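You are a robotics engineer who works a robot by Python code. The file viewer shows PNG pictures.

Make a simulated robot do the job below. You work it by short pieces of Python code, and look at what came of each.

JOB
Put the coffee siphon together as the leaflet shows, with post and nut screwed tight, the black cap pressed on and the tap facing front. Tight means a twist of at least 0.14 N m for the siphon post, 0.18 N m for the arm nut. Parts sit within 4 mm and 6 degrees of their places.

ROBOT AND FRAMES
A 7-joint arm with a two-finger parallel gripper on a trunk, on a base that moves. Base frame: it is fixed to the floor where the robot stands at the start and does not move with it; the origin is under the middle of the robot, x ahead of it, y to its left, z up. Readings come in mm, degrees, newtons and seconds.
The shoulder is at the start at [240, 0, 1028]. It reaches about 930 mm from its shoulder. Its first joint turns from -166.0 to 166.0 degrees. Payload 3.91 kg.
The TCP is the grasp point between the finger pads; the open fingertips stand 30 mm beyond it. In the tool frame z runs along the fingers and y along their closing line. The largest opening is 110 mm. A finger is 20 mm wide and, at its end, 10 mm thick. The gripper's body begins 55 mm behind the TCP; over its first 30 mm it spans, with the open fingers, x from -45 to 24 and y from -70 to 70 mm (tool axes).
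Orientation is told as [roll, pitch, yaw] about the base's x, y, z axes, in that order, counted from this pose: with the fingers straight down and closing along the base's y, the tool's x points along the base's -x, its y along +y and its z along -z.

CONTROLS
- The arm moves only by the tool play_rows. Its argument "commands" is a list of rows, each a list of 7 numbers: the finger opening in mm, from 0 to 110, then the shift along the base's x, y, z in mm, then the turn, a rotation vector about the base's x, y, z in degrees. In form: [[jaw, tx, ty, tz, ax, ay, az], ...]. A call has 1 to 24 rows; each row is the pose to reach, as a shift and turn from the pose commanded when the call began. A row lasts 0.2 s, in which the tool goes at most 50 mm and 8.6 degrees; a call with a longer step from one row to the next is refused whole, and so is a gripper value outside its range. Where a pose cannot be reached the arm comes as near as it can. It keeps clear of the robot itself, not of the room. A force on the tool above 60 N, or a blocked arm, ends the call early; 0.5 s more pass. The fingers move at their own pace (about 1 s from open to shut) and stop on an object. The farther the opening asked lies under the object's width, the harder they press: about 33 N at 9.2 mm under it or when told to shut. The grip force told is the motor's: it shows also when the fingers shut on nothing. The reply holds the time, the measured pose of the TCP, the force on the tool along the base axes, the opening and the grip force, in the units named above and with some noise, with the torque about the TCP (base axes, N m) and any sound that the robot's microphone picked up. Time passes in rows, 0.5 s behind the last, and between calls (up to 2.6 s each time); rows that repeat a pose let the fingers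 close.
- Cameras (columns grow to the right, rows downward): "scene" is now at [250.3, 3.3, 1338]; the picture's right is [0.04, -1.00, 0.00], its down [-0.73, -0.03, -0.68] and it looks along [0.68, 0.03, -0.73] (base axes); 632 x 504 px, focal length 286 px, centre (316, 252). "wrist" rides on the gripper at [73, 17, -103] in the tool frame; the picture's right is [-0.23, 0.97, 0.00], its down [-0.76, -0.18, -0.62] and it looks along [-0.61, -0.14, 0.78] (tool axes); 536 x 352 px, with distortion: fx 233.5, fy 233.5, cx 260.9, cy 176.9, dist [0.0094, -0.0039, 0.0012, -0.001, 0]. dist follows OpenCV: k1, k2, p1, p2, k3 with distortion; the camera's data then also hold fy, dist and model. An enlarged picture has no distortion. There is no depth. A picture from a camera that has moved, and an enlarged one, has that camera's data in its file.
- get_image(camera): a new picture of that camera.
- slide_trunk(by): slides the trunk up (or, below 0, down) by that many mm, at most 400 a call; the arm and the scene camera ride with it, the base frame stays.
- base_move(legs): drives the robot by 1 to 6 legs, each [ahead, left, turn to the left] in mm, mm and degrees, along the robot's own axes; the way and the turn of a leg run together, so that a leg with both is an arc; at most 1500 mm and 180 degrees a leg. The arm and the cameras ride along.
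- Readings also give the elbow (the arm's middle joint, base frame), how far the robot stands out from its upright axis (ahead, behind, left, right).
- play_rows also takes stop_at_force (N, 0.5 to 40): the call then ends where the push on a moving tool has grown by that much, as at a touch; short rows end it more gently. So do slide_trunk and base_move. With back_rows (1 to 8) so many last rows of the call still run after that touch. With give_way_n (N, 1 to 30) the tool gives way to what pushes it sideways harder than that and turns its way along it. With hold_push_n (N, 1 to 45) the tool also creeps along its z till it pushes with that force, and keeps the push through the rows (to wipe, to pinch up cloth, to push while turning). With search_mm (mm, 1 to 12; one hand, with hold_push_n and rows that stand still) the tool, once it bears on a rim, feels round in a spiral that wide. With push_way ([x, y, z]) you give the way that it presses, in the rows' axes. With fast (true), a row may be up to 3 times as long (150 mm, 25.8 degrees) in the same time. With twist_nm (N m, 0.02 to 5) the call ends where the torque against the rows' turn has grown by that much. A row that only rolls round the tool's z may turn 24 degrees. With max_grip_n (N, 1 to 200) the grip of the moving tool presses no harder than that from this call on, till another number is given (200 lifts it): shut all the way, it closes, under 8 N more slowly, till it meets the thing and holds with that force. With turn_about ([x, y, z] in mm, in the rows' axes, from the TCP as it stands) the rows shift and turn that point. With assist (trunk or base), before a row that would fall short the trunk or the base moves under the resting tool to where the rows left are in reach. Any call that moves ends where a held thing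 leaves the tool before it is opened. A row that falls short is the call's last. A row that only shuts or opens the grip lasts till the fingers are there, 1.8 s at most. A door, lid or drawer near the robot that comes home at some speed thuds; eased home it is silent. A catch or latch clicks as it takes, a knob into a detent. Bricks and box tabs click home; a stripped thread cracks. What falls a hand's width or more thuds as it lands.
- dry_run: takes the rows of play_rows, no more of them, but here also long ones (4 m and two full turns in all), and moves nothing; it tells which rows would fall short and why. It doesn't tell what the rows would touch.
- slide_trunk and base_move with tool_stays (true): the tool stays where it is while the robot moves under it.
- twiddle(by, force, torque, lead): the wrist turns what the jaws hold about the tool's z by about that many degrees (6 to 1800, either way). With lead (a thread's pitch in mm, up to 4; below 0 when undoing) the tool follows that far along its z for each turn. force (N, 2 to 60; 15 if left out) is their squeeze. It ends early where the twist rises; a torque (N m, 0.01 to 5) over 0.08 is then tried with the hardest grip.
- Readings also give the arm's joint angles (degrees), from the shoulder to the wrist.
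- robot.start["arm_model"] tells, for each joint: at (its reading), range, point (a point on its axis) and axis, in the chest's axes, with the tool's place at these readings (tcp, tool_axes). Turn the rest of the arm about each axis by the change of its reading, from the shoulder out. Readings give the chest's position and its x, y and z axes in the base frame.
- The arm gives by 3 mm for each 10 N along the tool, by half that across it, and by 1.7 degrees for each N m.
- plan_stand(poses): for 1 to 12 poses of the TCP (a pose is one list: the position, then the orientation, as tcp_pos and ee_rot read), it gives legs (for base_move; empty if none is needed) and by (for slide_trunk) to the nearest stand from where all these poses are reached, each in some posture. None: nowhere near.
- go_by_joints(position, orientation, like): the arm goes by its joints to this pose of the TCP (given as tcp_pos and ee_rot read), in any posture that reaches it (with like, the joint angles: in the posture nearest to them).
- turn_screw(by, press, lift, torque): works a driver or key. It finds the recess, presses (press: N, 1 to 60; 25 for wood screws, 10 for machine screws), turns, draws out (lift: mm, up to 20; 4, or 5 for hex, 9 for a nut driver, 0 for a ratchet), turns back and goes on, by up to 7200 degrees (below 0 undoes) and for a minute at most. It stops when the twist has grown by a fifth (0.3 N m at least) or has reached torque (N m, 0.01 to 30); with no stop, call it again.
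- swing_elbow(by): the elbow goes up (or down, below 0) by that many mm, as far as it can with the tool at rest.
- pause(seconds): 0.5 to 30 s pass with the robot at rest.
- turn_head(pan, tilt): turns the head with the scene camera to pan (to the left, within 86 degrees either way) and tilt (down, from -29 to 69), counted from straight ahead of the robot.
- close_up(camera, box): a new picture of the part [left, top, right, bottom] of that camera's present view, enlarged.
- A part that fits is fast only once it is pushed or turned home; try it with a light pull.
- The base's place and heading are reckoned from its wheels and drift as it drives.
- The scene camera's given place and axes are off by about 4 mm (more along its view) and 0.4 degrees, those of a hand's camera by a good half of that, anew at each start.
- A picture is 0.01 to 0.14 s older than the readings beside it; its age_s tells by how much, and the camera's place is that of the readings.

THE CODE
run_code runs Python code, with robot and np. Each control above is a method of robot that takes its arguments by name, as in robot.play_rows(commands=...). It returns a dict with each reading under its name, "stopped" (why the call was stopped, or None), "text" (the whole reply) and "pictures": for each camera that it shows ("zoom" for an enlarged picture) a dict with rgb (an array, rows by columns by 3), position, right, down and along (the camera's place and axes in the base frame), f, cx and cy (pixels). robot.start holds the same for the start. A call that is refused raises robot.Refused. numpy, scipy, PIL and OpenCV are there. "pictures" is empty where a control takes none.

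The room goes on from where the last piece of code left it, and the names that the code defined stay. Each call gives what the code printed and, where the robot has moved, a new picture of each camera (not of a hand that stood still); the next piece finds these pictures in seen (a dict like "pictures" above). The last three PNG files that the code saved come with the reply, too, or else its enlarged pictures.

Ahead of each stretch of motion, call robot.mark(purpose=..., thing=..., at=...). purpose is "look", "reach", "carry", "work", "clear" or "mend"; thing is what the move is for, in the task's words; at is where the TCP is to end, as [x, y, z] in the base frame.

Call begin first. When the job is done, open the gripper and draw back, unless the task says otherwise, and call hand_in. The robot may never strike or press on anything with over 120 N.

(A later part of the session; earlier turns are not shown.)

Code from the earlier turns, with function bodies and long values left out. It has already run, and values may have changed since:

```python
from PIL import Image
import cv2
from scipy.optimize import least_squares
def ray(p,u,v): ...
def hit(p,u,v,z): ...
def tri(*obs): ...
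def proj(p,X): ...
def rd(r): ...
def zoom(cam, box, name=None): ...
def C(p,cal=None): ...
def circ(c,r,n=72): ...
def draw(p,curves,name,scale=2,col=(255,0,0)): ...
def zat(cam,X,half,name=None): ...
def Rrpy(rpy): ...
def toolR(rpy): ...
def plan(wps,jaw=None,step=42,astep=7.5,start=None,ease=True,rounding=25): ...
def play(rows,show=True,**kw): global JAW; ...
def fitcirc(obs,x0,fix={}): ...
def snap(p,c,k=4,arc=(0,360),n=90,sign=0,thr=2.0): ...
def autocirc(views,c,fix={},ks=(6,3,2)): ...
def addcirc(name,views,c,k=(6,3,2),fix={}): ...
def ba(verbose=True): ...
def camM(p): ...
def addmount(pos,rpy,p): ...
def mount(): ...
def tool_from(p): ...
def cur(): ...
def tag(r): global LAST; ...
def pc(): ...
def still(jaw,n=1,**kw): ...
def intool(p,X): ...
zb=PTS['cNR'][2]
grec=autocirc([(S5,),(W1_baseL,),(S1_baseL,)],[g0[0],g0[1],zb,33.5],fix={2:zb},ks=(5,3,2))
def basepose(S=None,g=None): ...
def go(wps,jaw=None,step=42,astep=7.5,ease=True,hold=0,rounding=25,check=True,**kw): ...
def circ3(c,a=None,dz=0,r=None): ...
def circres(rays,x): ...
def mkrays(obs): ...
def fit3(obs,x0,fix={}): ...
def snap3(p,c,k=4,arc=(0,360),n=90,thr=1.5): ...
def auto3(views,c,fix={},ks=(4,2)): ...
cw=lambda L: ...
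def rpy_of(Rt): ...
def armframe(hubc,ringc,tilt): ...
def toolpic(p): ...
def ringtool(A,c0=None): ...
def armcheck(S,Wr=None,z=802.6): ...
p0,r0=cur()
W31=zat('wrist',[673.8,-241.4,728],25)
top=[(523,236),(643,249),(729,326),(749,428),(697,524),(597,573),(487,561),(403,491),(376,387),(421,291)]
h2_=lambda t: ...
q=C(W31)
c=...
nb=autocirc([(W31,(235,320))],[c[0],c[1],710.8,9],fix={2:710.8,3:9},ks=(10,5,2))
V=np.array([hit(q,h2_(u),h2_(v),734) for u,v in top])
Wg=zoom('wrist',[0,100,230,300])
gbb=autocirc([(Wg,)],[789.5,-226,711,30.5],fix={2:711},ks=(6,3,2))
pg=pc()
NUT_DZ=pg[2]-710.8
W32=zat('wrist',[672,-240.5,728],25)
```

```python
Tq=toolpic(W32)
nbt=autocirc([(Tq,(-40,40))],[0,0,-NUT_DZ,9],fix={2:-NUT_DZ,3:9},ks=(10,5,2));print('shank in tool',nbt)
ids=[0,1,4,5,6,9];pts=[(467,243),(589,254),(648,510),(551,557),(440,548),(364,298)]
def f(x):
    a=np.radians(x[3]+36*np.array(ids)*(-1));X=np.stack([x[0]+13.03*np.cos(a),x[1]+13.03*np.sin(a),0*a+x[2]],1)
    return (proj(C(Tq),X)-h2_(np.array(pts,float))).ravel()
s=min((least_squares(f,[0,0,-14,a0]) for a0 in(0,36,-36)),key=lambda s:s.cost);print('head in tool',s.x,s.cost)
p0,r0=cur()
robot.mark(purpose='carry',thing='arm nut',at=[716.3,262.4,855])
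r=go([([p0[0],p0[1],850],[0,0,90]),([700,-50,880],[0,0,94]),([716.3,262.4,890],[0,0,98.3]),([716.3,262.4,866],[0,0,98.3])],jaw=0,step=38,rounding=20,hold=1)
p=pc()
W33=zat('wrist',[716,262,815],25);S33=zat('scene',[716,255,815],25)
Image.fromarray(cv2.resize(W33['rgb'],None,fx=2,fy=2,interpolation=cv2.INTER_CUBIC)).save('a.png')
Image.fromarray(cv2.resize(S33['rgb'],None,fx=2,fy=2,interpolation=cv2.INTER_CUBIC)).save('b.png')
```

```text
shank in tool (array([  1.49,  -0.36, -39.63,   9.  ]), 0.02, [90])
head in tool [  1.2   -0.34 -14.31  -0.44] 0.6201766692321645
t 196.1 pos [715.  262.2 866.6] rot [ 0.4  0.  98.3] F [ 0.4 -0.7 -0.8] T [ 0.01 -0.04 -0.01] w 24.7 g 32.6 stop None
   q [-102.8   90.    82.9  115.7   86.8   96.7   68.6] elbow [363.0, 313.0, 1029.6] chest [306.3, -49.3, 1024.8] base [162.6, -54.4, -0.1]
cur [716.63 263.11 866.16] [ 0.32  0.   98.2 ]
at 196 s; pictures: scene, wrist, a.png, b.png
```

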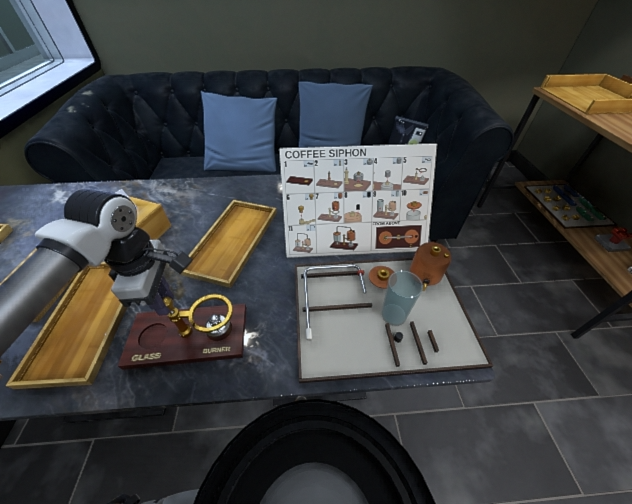

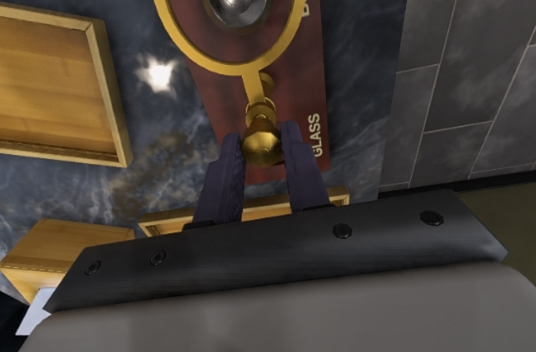

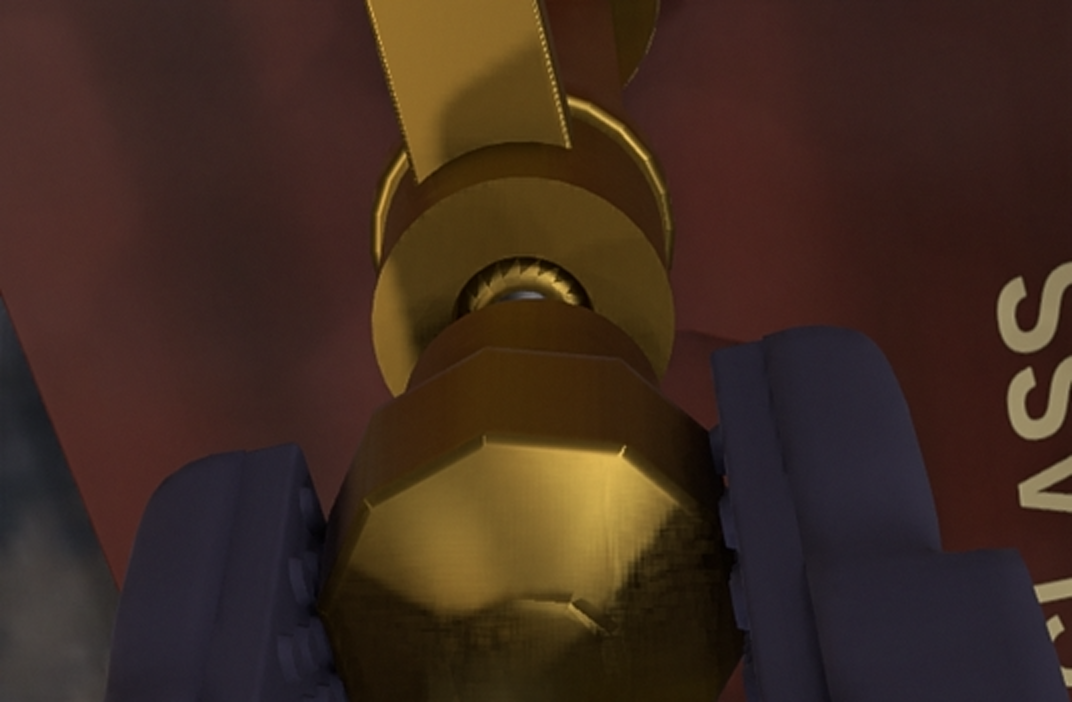

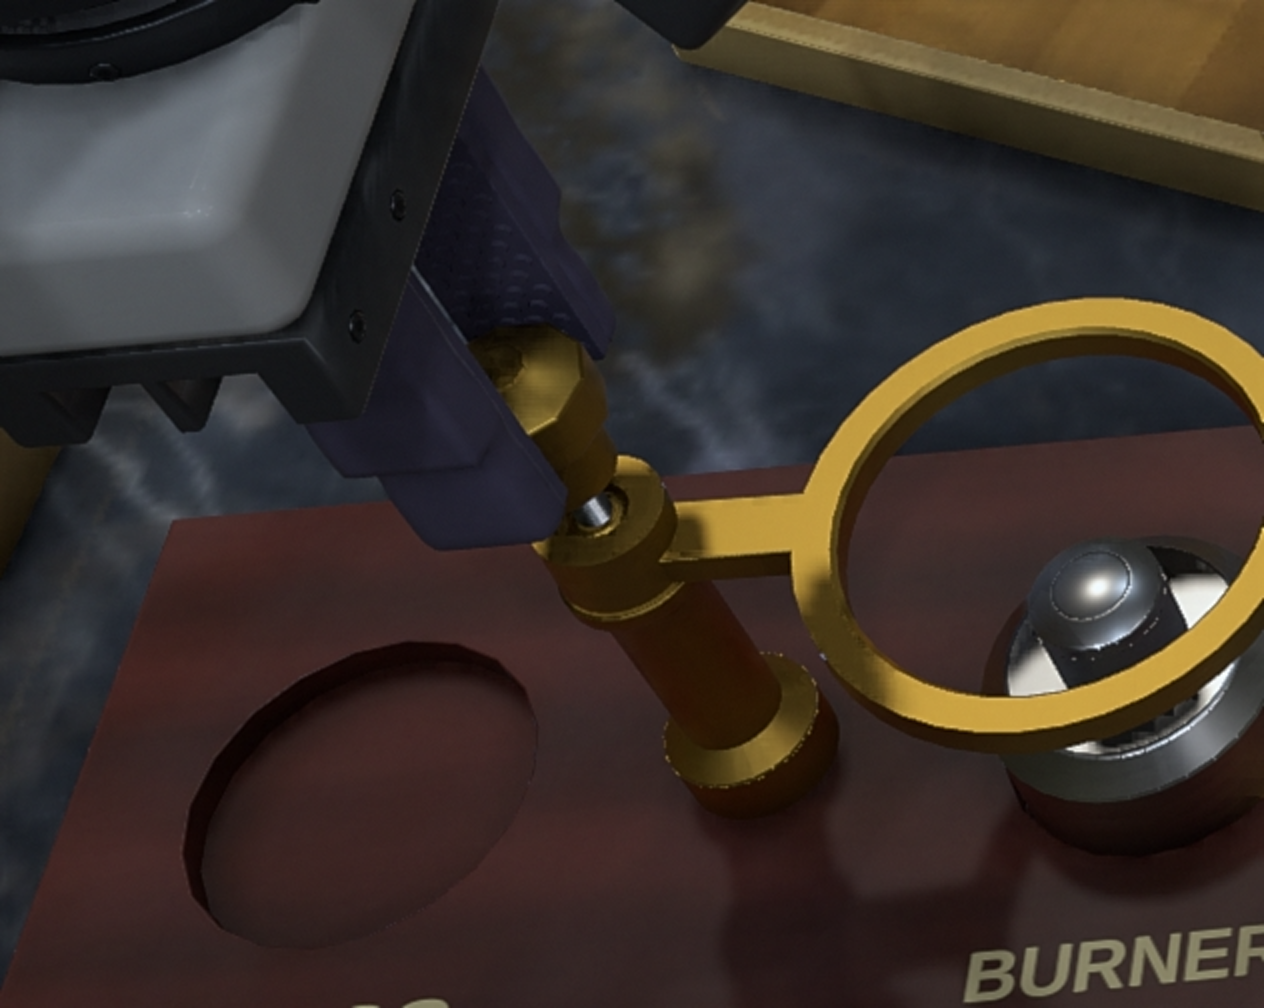

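```python
hh=autocirc([(W33,(170,400))],[716.5,262.4,811,11],fix={2:811,3:11},ks=(10,5,3));print('hub',hh)
hh2=autocirc([(W33,(170,400))],[716.5,262.4,811,11],fix={3:11},ks=(10,5,3));print('hub',hh2)
kc=autocirc([(W33,(170,260))],[716.5,262.4,794.7,11.9],fix={2:794.7,3:11.9},ks=(6,3));print('collar',kc)
zn=p[2]-NUT_DZ
nb=autocirc([(W33,(235,325))],[716.8,261.8,zn,9],fix={2:zn,3:9},ks=(6,3,2));print('nut',nb,intool(W33,nb[0][:3]))
draw(W33,[circ(hh[0][:3],11),circ(nb[0][:3],9),circ(kc[0][:3],11.9)],'a.png')
hs=autocirc([(S33,(150,380))],[716.3,262.4,811,11],fix={2:811,3:11},ks=(4,2));print('hub scene',hs)
ns=autocirc([(S33,(240,330))],[716.3,262.4,zn,9],fix={2:zn,3:9},ks=(4,2));print('nut scene',ns)
draw(S33,[circ(hs[0][:3],11),circ(ns[0][:3],9)],'b.png')
```

```text
hub (array([716.92, 261.58, 811.  ,  11.01]), 0.08, [83])
hub (array([716.85, 260.92, 812.67,  11.  ]), 0.06, [84])
collar (array([717.07, 262.61, 794.7 ,  11.9 ]), 0.2, [80])
nut (array([716.33, 261.56, 826.53,   9.  ]), 0.08, [75]) [ 1.49  0.29 39.63]
hub scene (array([716.81, 262.97, 811.  ,  11.  ]), 0.13, [76])
nut scene (array([715.12, 262.91, 826.53,   9.  ]), 0.13, [90])
at 196 s; pictures: a.png, b.png
```

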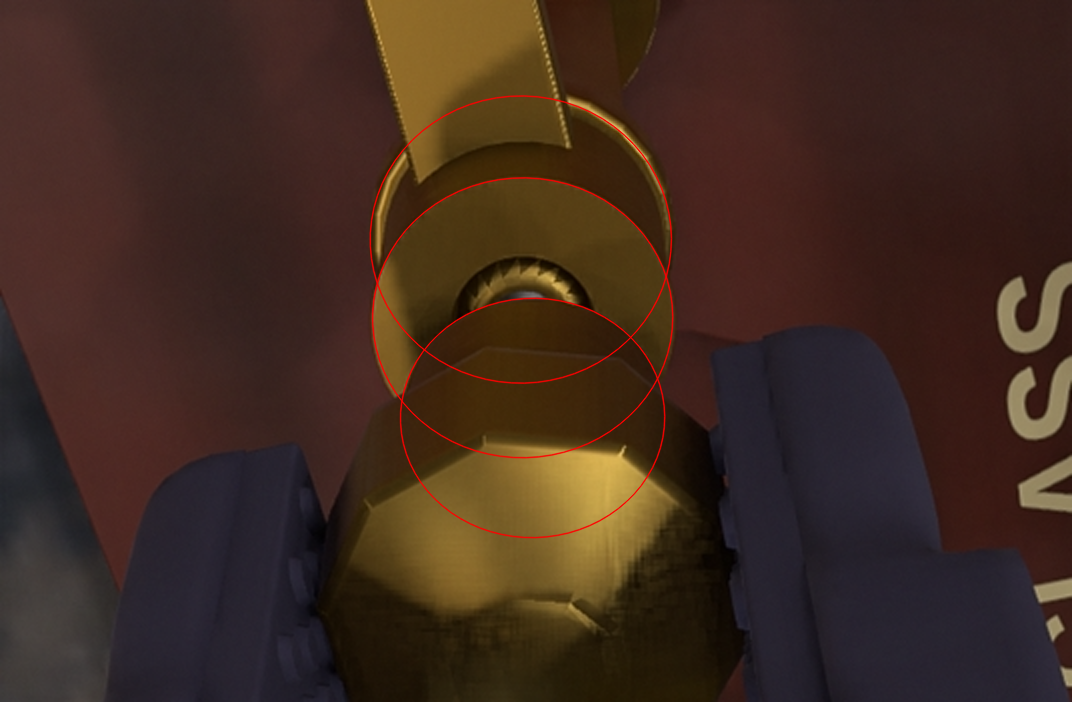

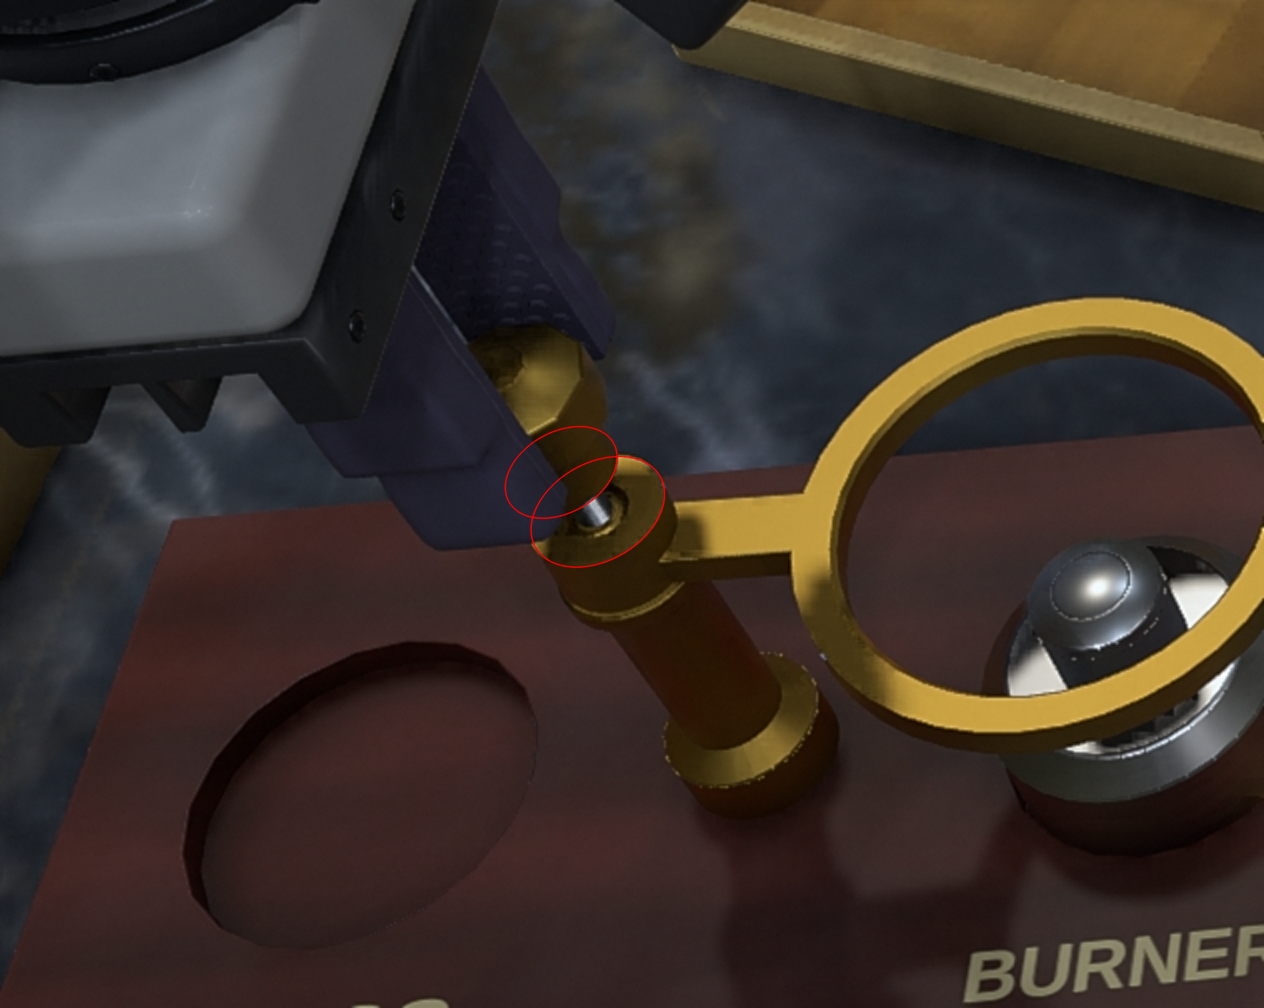

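```python
rows=[[0,0.8,0.4,-z,-0.3,0,0] for z in (2.5,5,7,9,10.5,12,13.5,15,16)]
r=play(rows,stop_at_force=4)
p=pc();print('nut bottom z',p[2]-NUT_DZ, r['tcp_pos'][2]-NUT_DZ)
W34=zat('wrist',[716,262,820],25,'a.png');S34=zat('scene',[716,255,815],25,'b.png')
```

```text
t 197.9 pos [716.5 262.5 856.4] rot [ 0.3  0.  98.3] F [ 0.5  0.6 -0.1] T [ 0.03 -0.02 -0.02] w 24.7 g 32.9 stop stopped in row 6: the force on the tool changed by as much as was asked; the commanded pose now lies on the row's line, as far along as the tool got
   q [-102.9   89.3   83.9  115.9   87.9   95.9   68.6] elbow [361.1, 310.2, 1024.4] chest [306.2, -49.4, 1024.8] base [162.6, -54.4, -0.1]
cur [716.57 261.92 856.85] [ 0.18  0.03 98.36]
nut bottom z 817.2246555527673 816.7713313334219
at 198 s; pictures: scene, wrist, a.png, b.png
```

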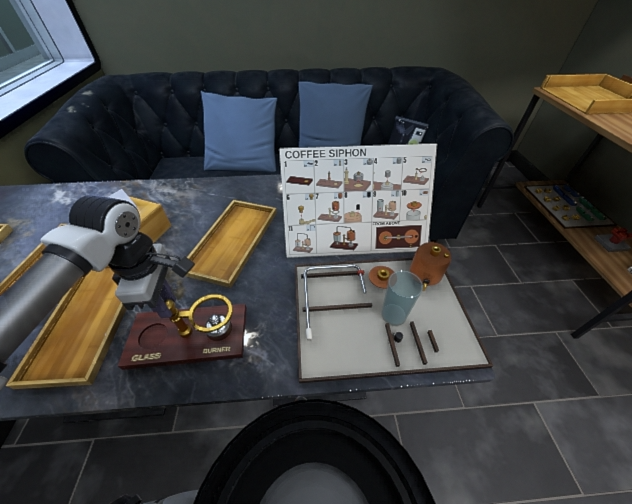

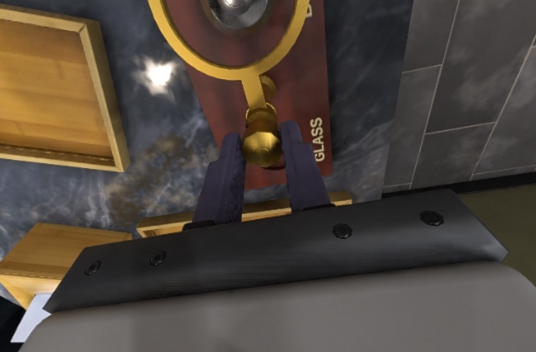

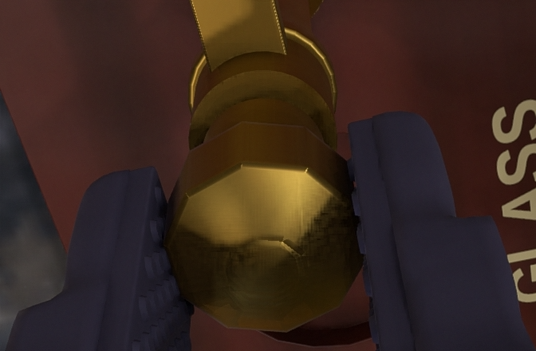

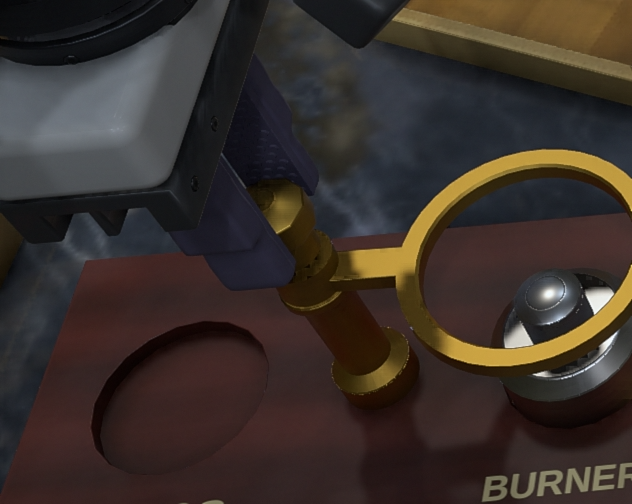

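```python
robot.mark(purpose='work',thing='arm nut',at=[716.4,262,851])
rows=[[0,0,0,0,0,0,0]]*3+[[0,0,0,0,0,0,-a] for a in (8,20,35,50,65,80,90,90,90)]
r=play(rows,hold_push_n=4,twist_nm=0.15,turn_about=[-0.1,-1.3,0])
print(r['text'])
p=pc();print('nut bottom z',p[2]-NUT_DZ, r['tcp_pos'][2]-NUT_DZ)
W35=zat('wrist',[716,262,820],25);S35=zat('scene',[716,255,815],25)
Image.fromarray(cv2.resize(W35['rgb'],None,fx=2,fy=2,interpolation=cv2.INTER_CUBIC)).save('a.png')
Image.fromarray(cv2.resize(S35['rgb'],None,fx=2,fy=2,interpolation=cv2.INTER_CUBIC)).save('b.png')
```

```text
t 200.4 pos [717.8 261.9 856.3] rot [0.2 0.1 8.4] F [ 0.  -0.9  5.2] T [-0.01  0.02  0.01] w 24.7 g 33.0 stop None
   q [-102.7   89.2   83.9  116.    88.2   96.   158.2] elbow [363.9, 311.1, 1026.3] chest [306.0, -49.5, 1024.9] base [162.6, -54.4, -0.1]
time: 200.4
tcp_pos: [717.8, 261.9, 856.3]
ee_rot: [0.2, 0.1, 8.4]
contact_force: [0.0, -0.9, 5.2]
mean force: [0.48, -0.27, 3.18]
torque: [-0.01, 0.02, 0.01]
gripper_width: 24.7
grip_force: 33.0
joint angles: [-102.7, 89.2, 83.9, 116.0, 88.2, 96.0, 158.2]
elbow: [363.9, 311.1, 1026.3]
joints allow a turn about the tool's z of: [10.0, -330.0]
trunk travel left (down, up): [-540.0, 142.0]
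robot x, y, heading: [162.6, -54.4, -0.1]
stands out: [598.0, 340.0, 416.0, 340.0]
chest position: [306.0, -49.5, 1024.9]
chest axes: [[1.0, 0.0001, 0.0003], [-0.0001, 1.0, 0.0002], [-0.0003, -0.0002, 1.0]]
head pan, tilt: [2.4, 47.1]
cur [716.95 262.97 856.81] [0.19 0.14 8.42]
nut bottom z 817.1790456699733 816.6713313334219
at 200 s; pictures: scene, wrist, a.png, b.png
```

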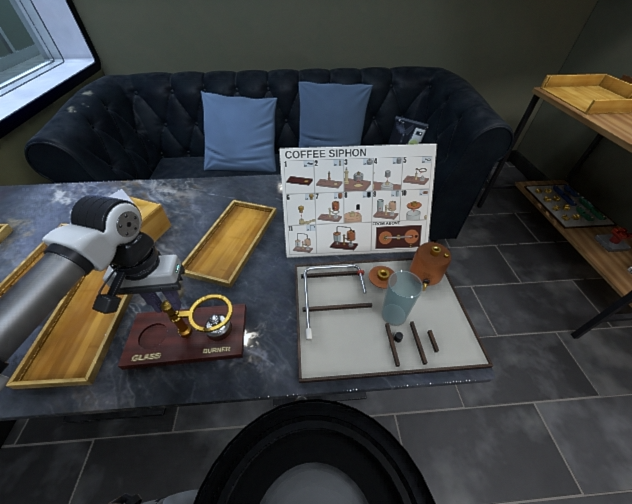

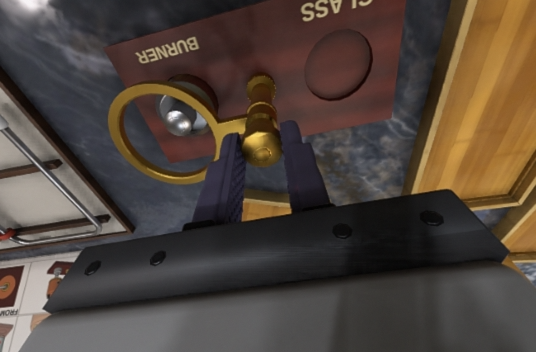

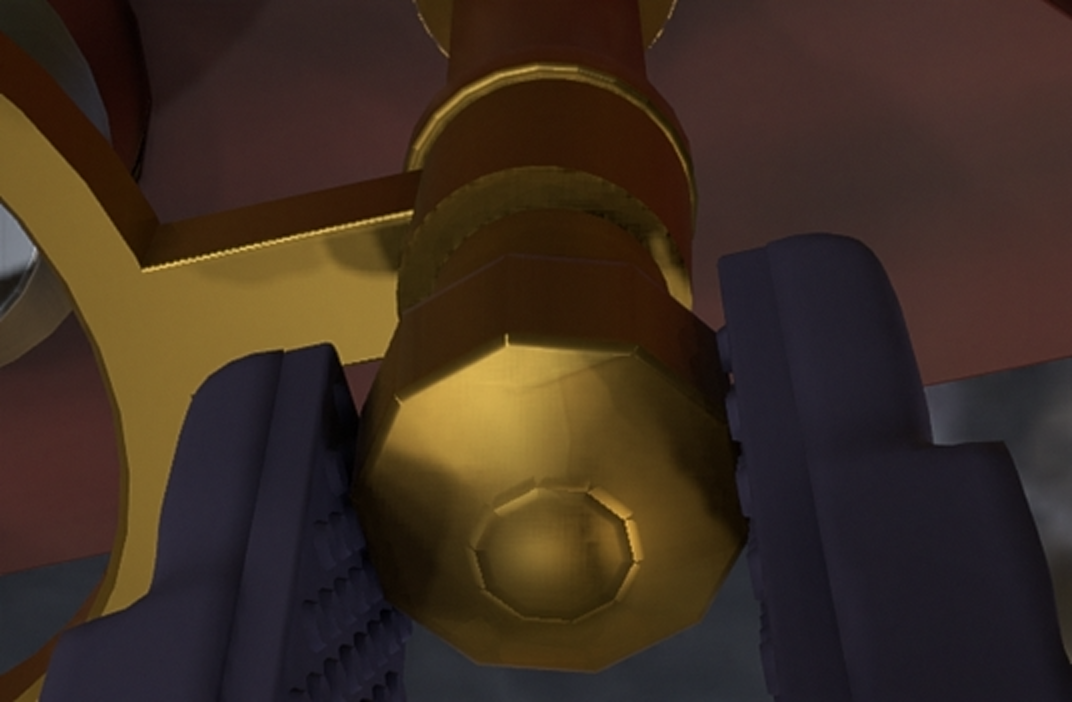

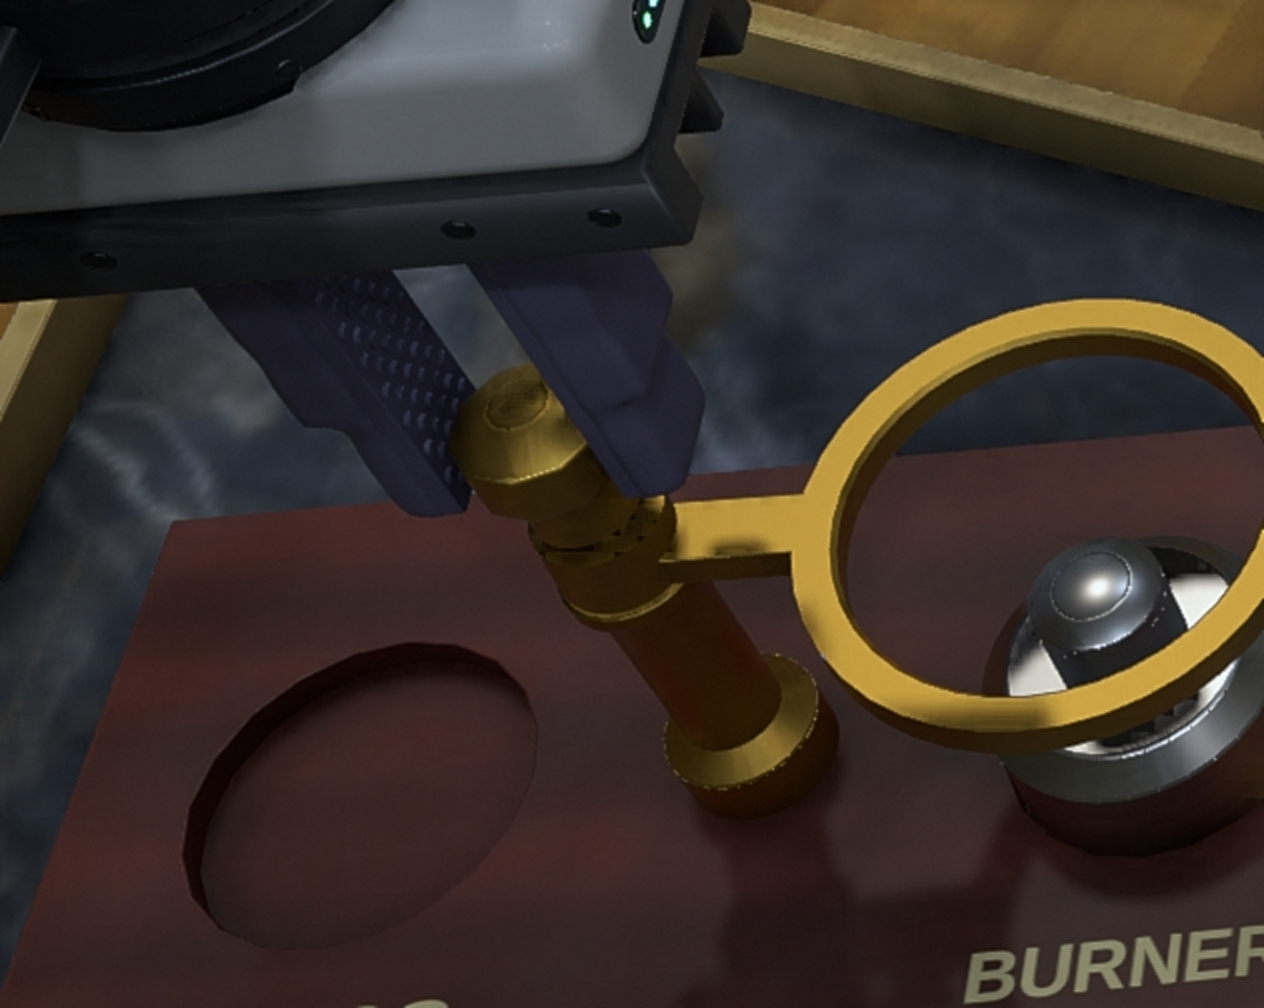

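```python
r=play([[34,0,0,0,0,0,0],[34,-1.3,-0.2,0.5,-0.15,-0.1,0]])
pc()
r=tag(robot.twiddle(by=1080,force=20,torque=0.22,lead=1.0))
print(r['text'])
p=pc()
W36=zat('wrist',[716,262,820],25,'a.png');S36=zat('scene',[718,240,800],45)
rs=armcheck(S36)
draw(S36,[circ3(rs[0])],'b.png')
```

```text
t 202.0 pos [715.2 261.6 854.8] rot [0.2 0.1 8.3] F [-0.1 -0.2  0. ] T [-0.01  0.   -0.05] w 33.9 g 0.0 stop None
   q [-102.9   89.1   84.   116.2   88.3   95.9  158.3] elbow [357.6, 308.3, 1021.5] chest [306.2, -49.4, 1024.8] base [162.6, -54.4, -0.1]
cur [714.99 261.15 854.46] [0.24 0.32 8.28]
time: 271.5
tcp_pos: [718.4, 261.9, 851.5]
ee_rot: [0.0, -0.9, 25.1]
contact_force: [-0.3, -0.4, -0.4]
mean force: [-0.18, -0.03, -0.33]
torque: [-0.01, 0.0, 0.01]
gripper_width: 38.9
grip_force: 0.0
joint angles: [-103.3, 88.4, 83.7, 116.8, 89.1, 95.7, 141.5]
elbow: [356.0, 312.2, 1015.7]
trunk travel left (down, up): [-540.0, 142.0]
robot x, y, heading: [162.6, -54.4, -0.1]
stands out: [597.0, 340.0, 415.0, 340.0]
chest position: [307.5, -49.9, 1021.4]
chest axes: [[1.0, 0.0, 0.0], [0.0, 1.0, 0.0], [0.0, 0.0, 1.0]]
head pan, tilt: [2.4, 47.1]
fingers rolled: 1070.0
strokes: 7
cur [717.13 261.36 851.98] [ 0.   -0.82 25.13]
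ring scene (array([726.62, 188.26, 802.6 ,  44.  ,   2.  ,   0.29]), 0.05, [87])
at 272 s; pictures: scene, wrist, a.png, b.png
```

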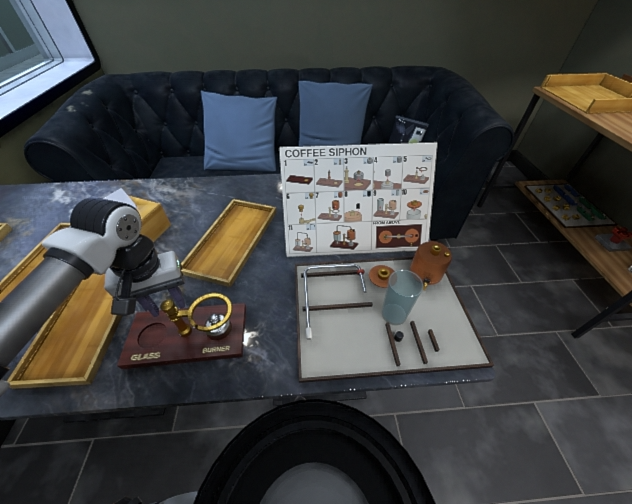

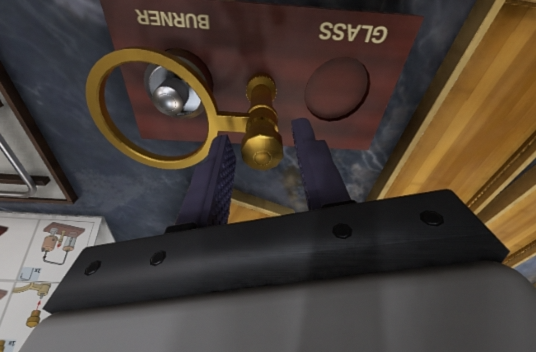

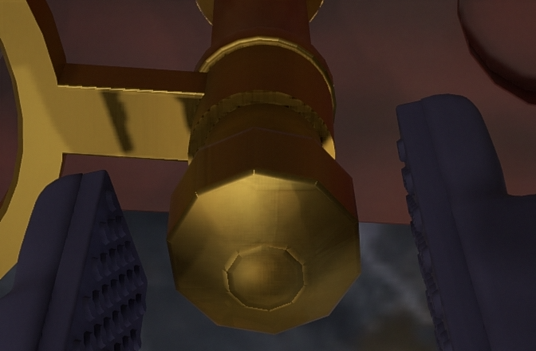

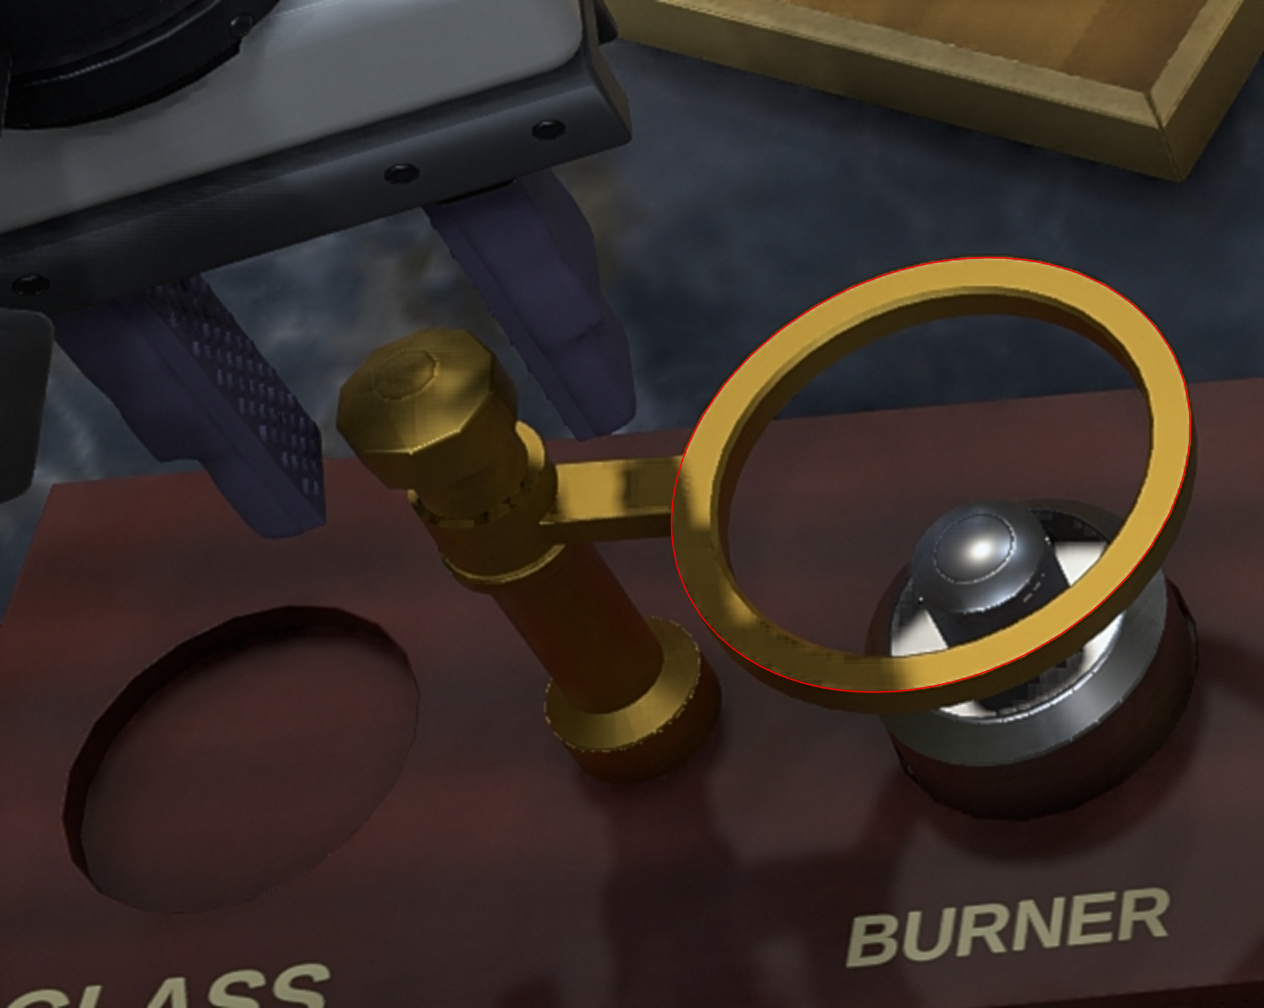

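```python
def nutcenter(W,zguess):
    p,_=cur()
    a=autocirc([(W,)],[p[0],p[1],zguess,12.75],fix={2:zguess,3:12.75},ks=(12,6,4));return a
zn=851.98-NUT_DZ+0.5
a=nutcenter(W36,zn+25.4);print(a,intool(W36,a[0][:3]))
kc=autocirc([(W36,(150,260))],[717,261.5,794.7,11.9],fix={2:794.7,3:11.9},ks=(10,6,3));print('collar',kc)
draw(W36,[circ(a[0][:3],12.75),circ(kc[0][:3],11.9)],'a.png')
```

```text
(array([718.06, 261.89, 838.25,  12.66]), 0.31, [87]) [-0.87  0.08 13.74]
collar (array([718.11, 261.23, 794.7 ,  11.9 ]), 0.25, [71])
at 272 s; pictures: a.png
```

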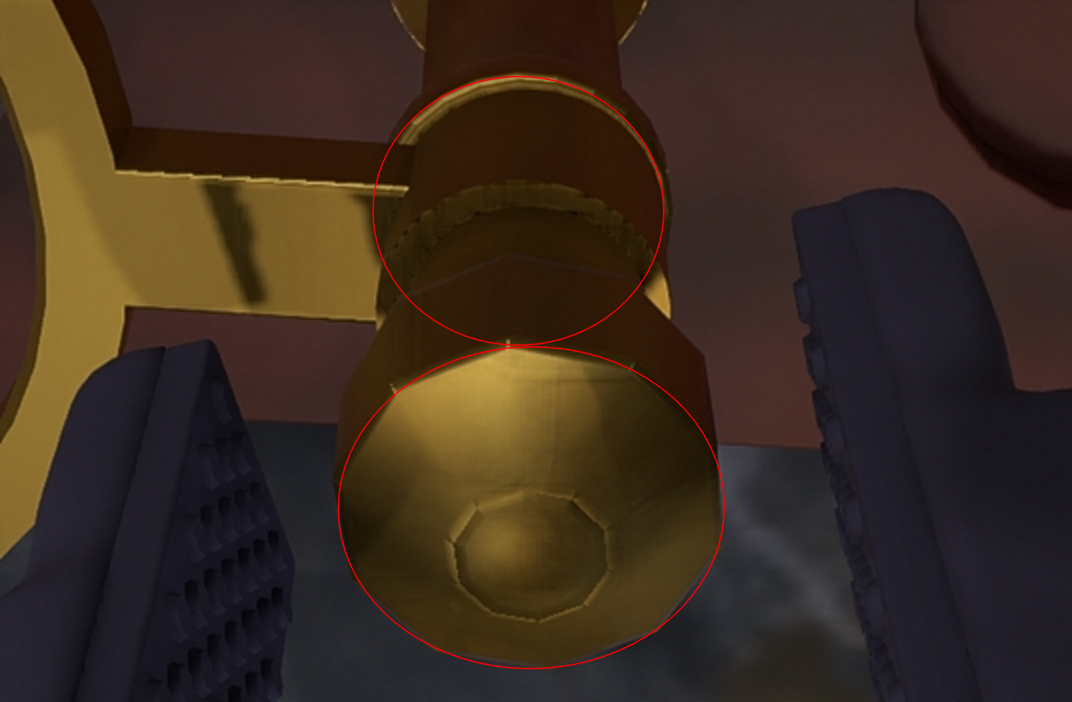

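```python
r=tag(robot.twiddle(by=200,force=20,torque=0.23,lead=1.0))
print(r['text'])
p=pc()
W37=zat('wrist',[716,262,820],25,'a.png');S37=zat('scene',[718,240,800],45)
rs=armcheck(S37)
draw(S37,[circ3(rs[0])],'b.png')
```

```text
time: 295.8
tcp_pos: [716.3, 261.3, 850.4]
ee_rot: [-0.4, 0.5, -175.2]
contact_force: [-0.2, -0.7, 0.1]
mean force: [-0.06, -0.22, -0.21]
torque: [0.0, 0.0, 0.01]
gripper_width: 38.9
grip_force: 0.2
joint angles: [-103.7, 96.8, 89.0, 116.7, 84.1, 87.4, -17.8]
elbow: [357.1, 305.5, 1065.3]
trunk travel left (down, up): [-537.0, 146.0]
robot x, y, heading: [162.6, -54.4, -0.1]
stands out: [651.0, 340.0, 417.0, 340.0]
chest position: [307.5, -49.9, 1021.4]
chest axes: [[1.0, 0.0, 0.0], [0.0, 1.0, 0.0], [0.0, 0.0, 1.0]]
head pan, tilt: [2.4, 47.1]
fingers rolled: 200.0
strokes: 3
cur [716.05 262.51 849.73] [  -0.41    0.51 -175.23]
ring scene (array([726.99, 188.96, 802.6 ,  44.  ,   0.66,  -0.18]), 0.08, [88])
at 296 s; pictures: scene, wrist, a.png, b.png
```

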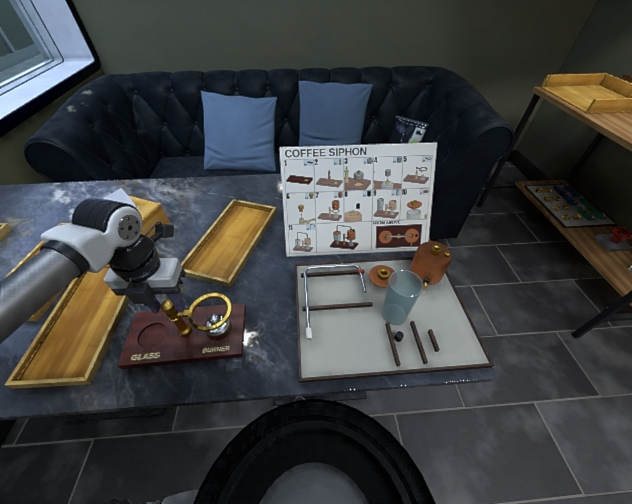

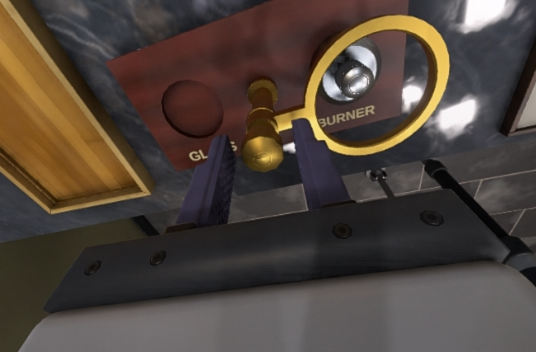

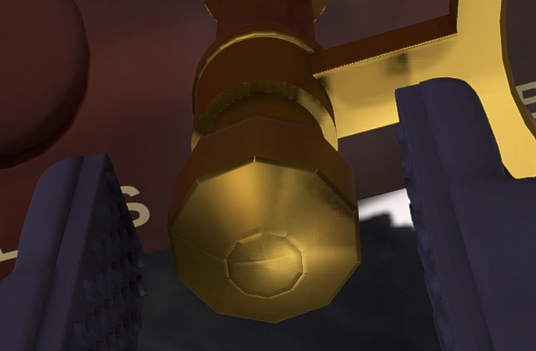

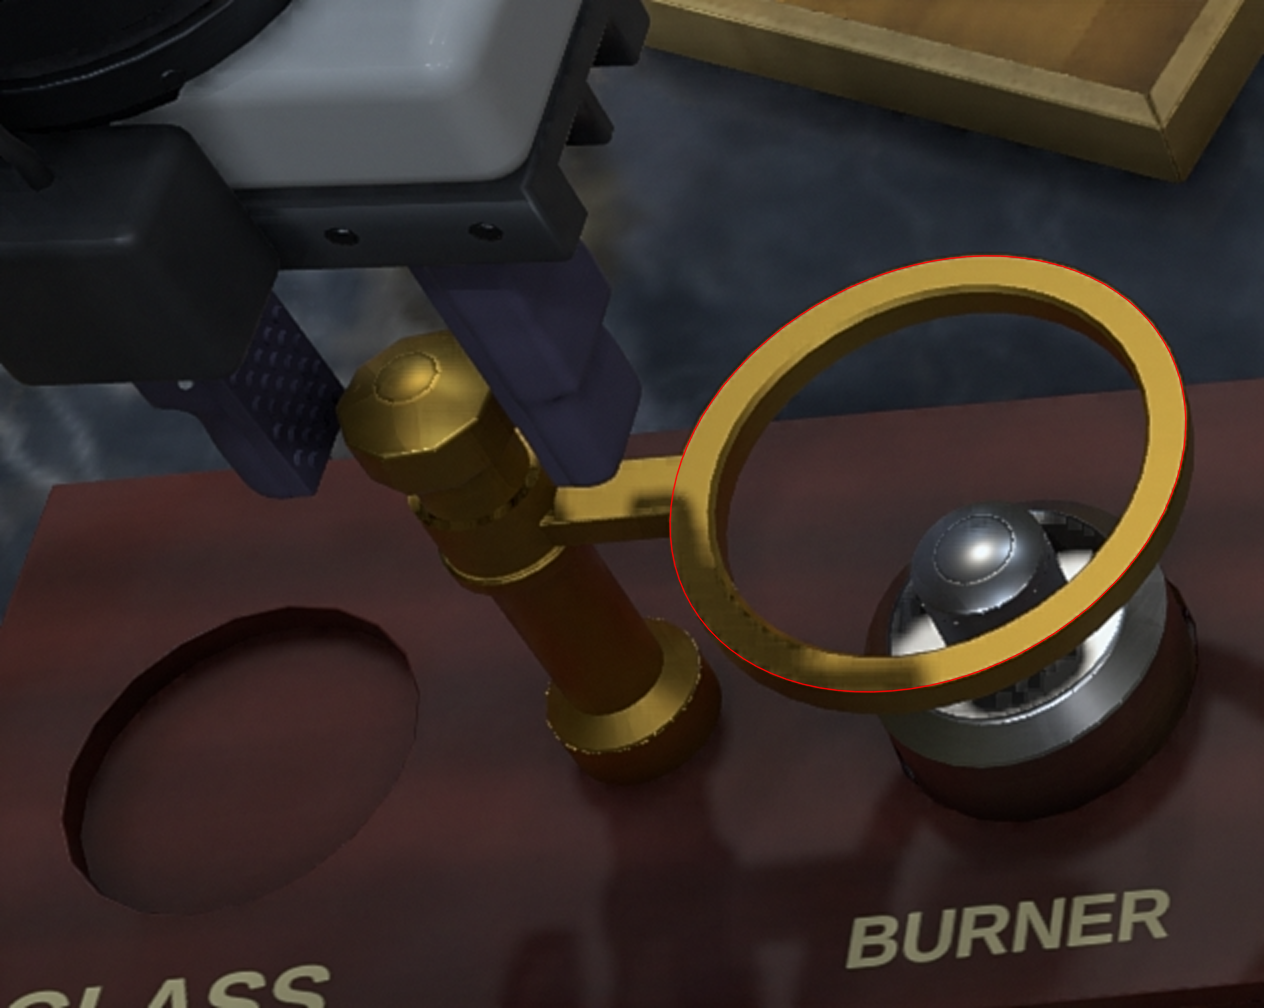

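```python
r=tag(robot.twiddle(by=270,force=20,torque=0.23,lead=1.0))
print(r['text'])
p=pc()
W38=zat('wrist',[716,262,820],25,'a.png');S38=zat('scene',[718,240,800],45)
rs=armcheck(S38)
draw(S38,[circ3(rs[0])],'b.png')
print(autocirc([(S38,)],grec[0],fix={2:zb,3:31.6},ks=(6,3,2)))
```

```text
time: 309.4
tcp_pos: [716.0, 261.4, 850.1]
ee_rot: [-0.3, -0.7, 81.9]
contact_force: [-0.8, 0.1, -0.7]
mean force: [0.17, 0.11, -0.04]
torque: [0.01, 0.0, 0.02]
gripper_width: 39.0
grip_force: 0.1
joint angles: [-103.6, 94.6, 87.8, 116.7, 85.5, 89.7, 84.8]
elbow: [354.5, 308.9, 1051.0]
trunk travel left (down, up): [-537.0, 146.0]
robot x, y, heading: [162.6, -54.4, -0.1]
stands out: [608.0, 340.0, 417.0, 340.0]
chest position: [307.5, -49.9, 1021.4]
chest axes: [[1.0, 0.0, 0.0], [0.0, 1.0, 0.0], [0.0, 0.0, 1.0]]
head pan, tilt: [2.4, 47.1]
fingers rolled: 83.0
strokes: 3
stopped: the twist at the wrist rose to the torque asked for
cur [716.06 261.7  848.86] [-0.27 -0.56 82.  ]
ring scene (array([726.96, 189.24, 802.6 ,  44.01,   0.06,  -0.43]), 0.08, [87])
(array([705.3 , 336.49, 723.19,  31.59]), 0.17, [87])
at 309 s; pictures: scene, wrist, a.png, b.png
```

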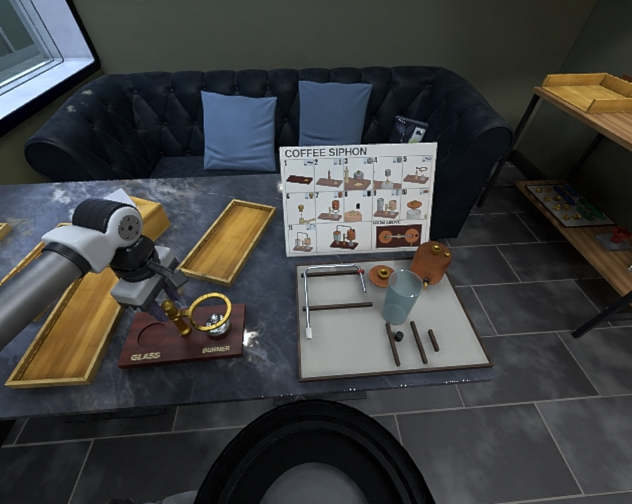

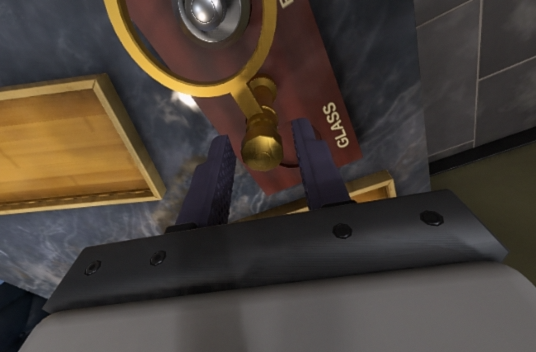

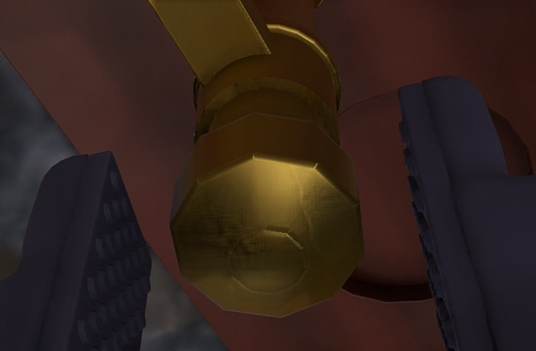

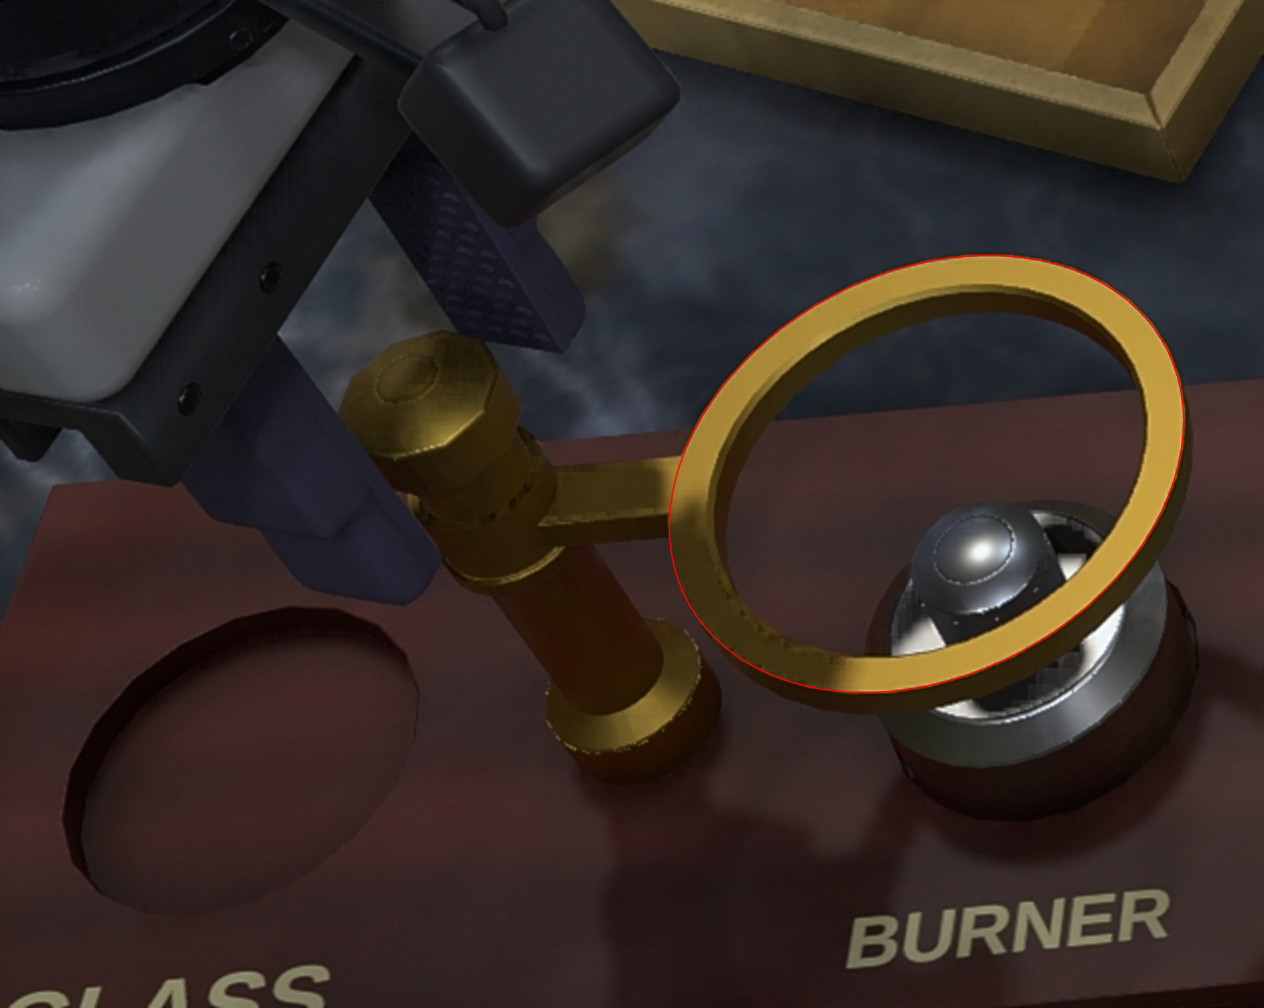

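```python
r=still(0,3)
y0=r['ee_rot'][2]
for k in range(6):
    r=play([[0,0,0,0,0,0,-a] for a in (0.6,1.2,1.8,1.8)],twist_nm=0.4)
    print('turned',y0-r['ee_rot'][2],'Tz',r['torque'][2])
    if abs(r['torque'][2])>=0.24 or r['stopped']: break
S39=zat('scene',[718,240,800],45)
rs=armcheck(S39)
```

```text
t 310.6 pos [716.  261.4 850.1] rot [-0.4 -0.6 81.7] F [0.1 0.5 0. ] T [-0.02 -0.01 -0.06] w 24.5 g 33.0 stop None
   q [-103.6   94.6   87.8  116.7   85.5   89.7   84.9] elbow [354.5, 308.9, 1051.0] chest [307.5, -49.9, 1021.4] base [162.6, -54.4, -0.1]
t 312.3 pos [716.  261.6 850.1] rot [-0.2 -0.5 80.5] F [ 0.2 -2.5  0.2] T [-0.03  0.01  0.21] w 24.5 g 33.2 stop None
   q [-103.6   94.6   87.8  116.6   85.4   89.7   86.4] elbow [356.9, 308.6, 1051.6] chest [307.5, -50.0, 1021.4] base [162.6, -54.4, -0.1]
turned 1.2000000000000028 Tz 0.21
t 313.2 pos [716.1 261.5 850.1] rot [-0.2 -0.5 79. ] F [-0.3 -0.7  0. ] T [-0.03  0.01  0.28] w 24.5 g 32.9 stop None
   q [-103.5   94.6   87.7  116.6   85.4   89.8   87.8] elbow [356.9, 308.6, 1051.6] chest [307.5, -49.9, 1021.4] base [162.6, -54.4, -0.1]
turned 2.700000000000003 Tz 0.28
ring scene (array([726.8 , 189.22, 802.6 ,  44.01,   0.05,  -0.44]), 0.08, [88])
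at 313 s; pictures: scene, wrist, 418_zoom.png
```

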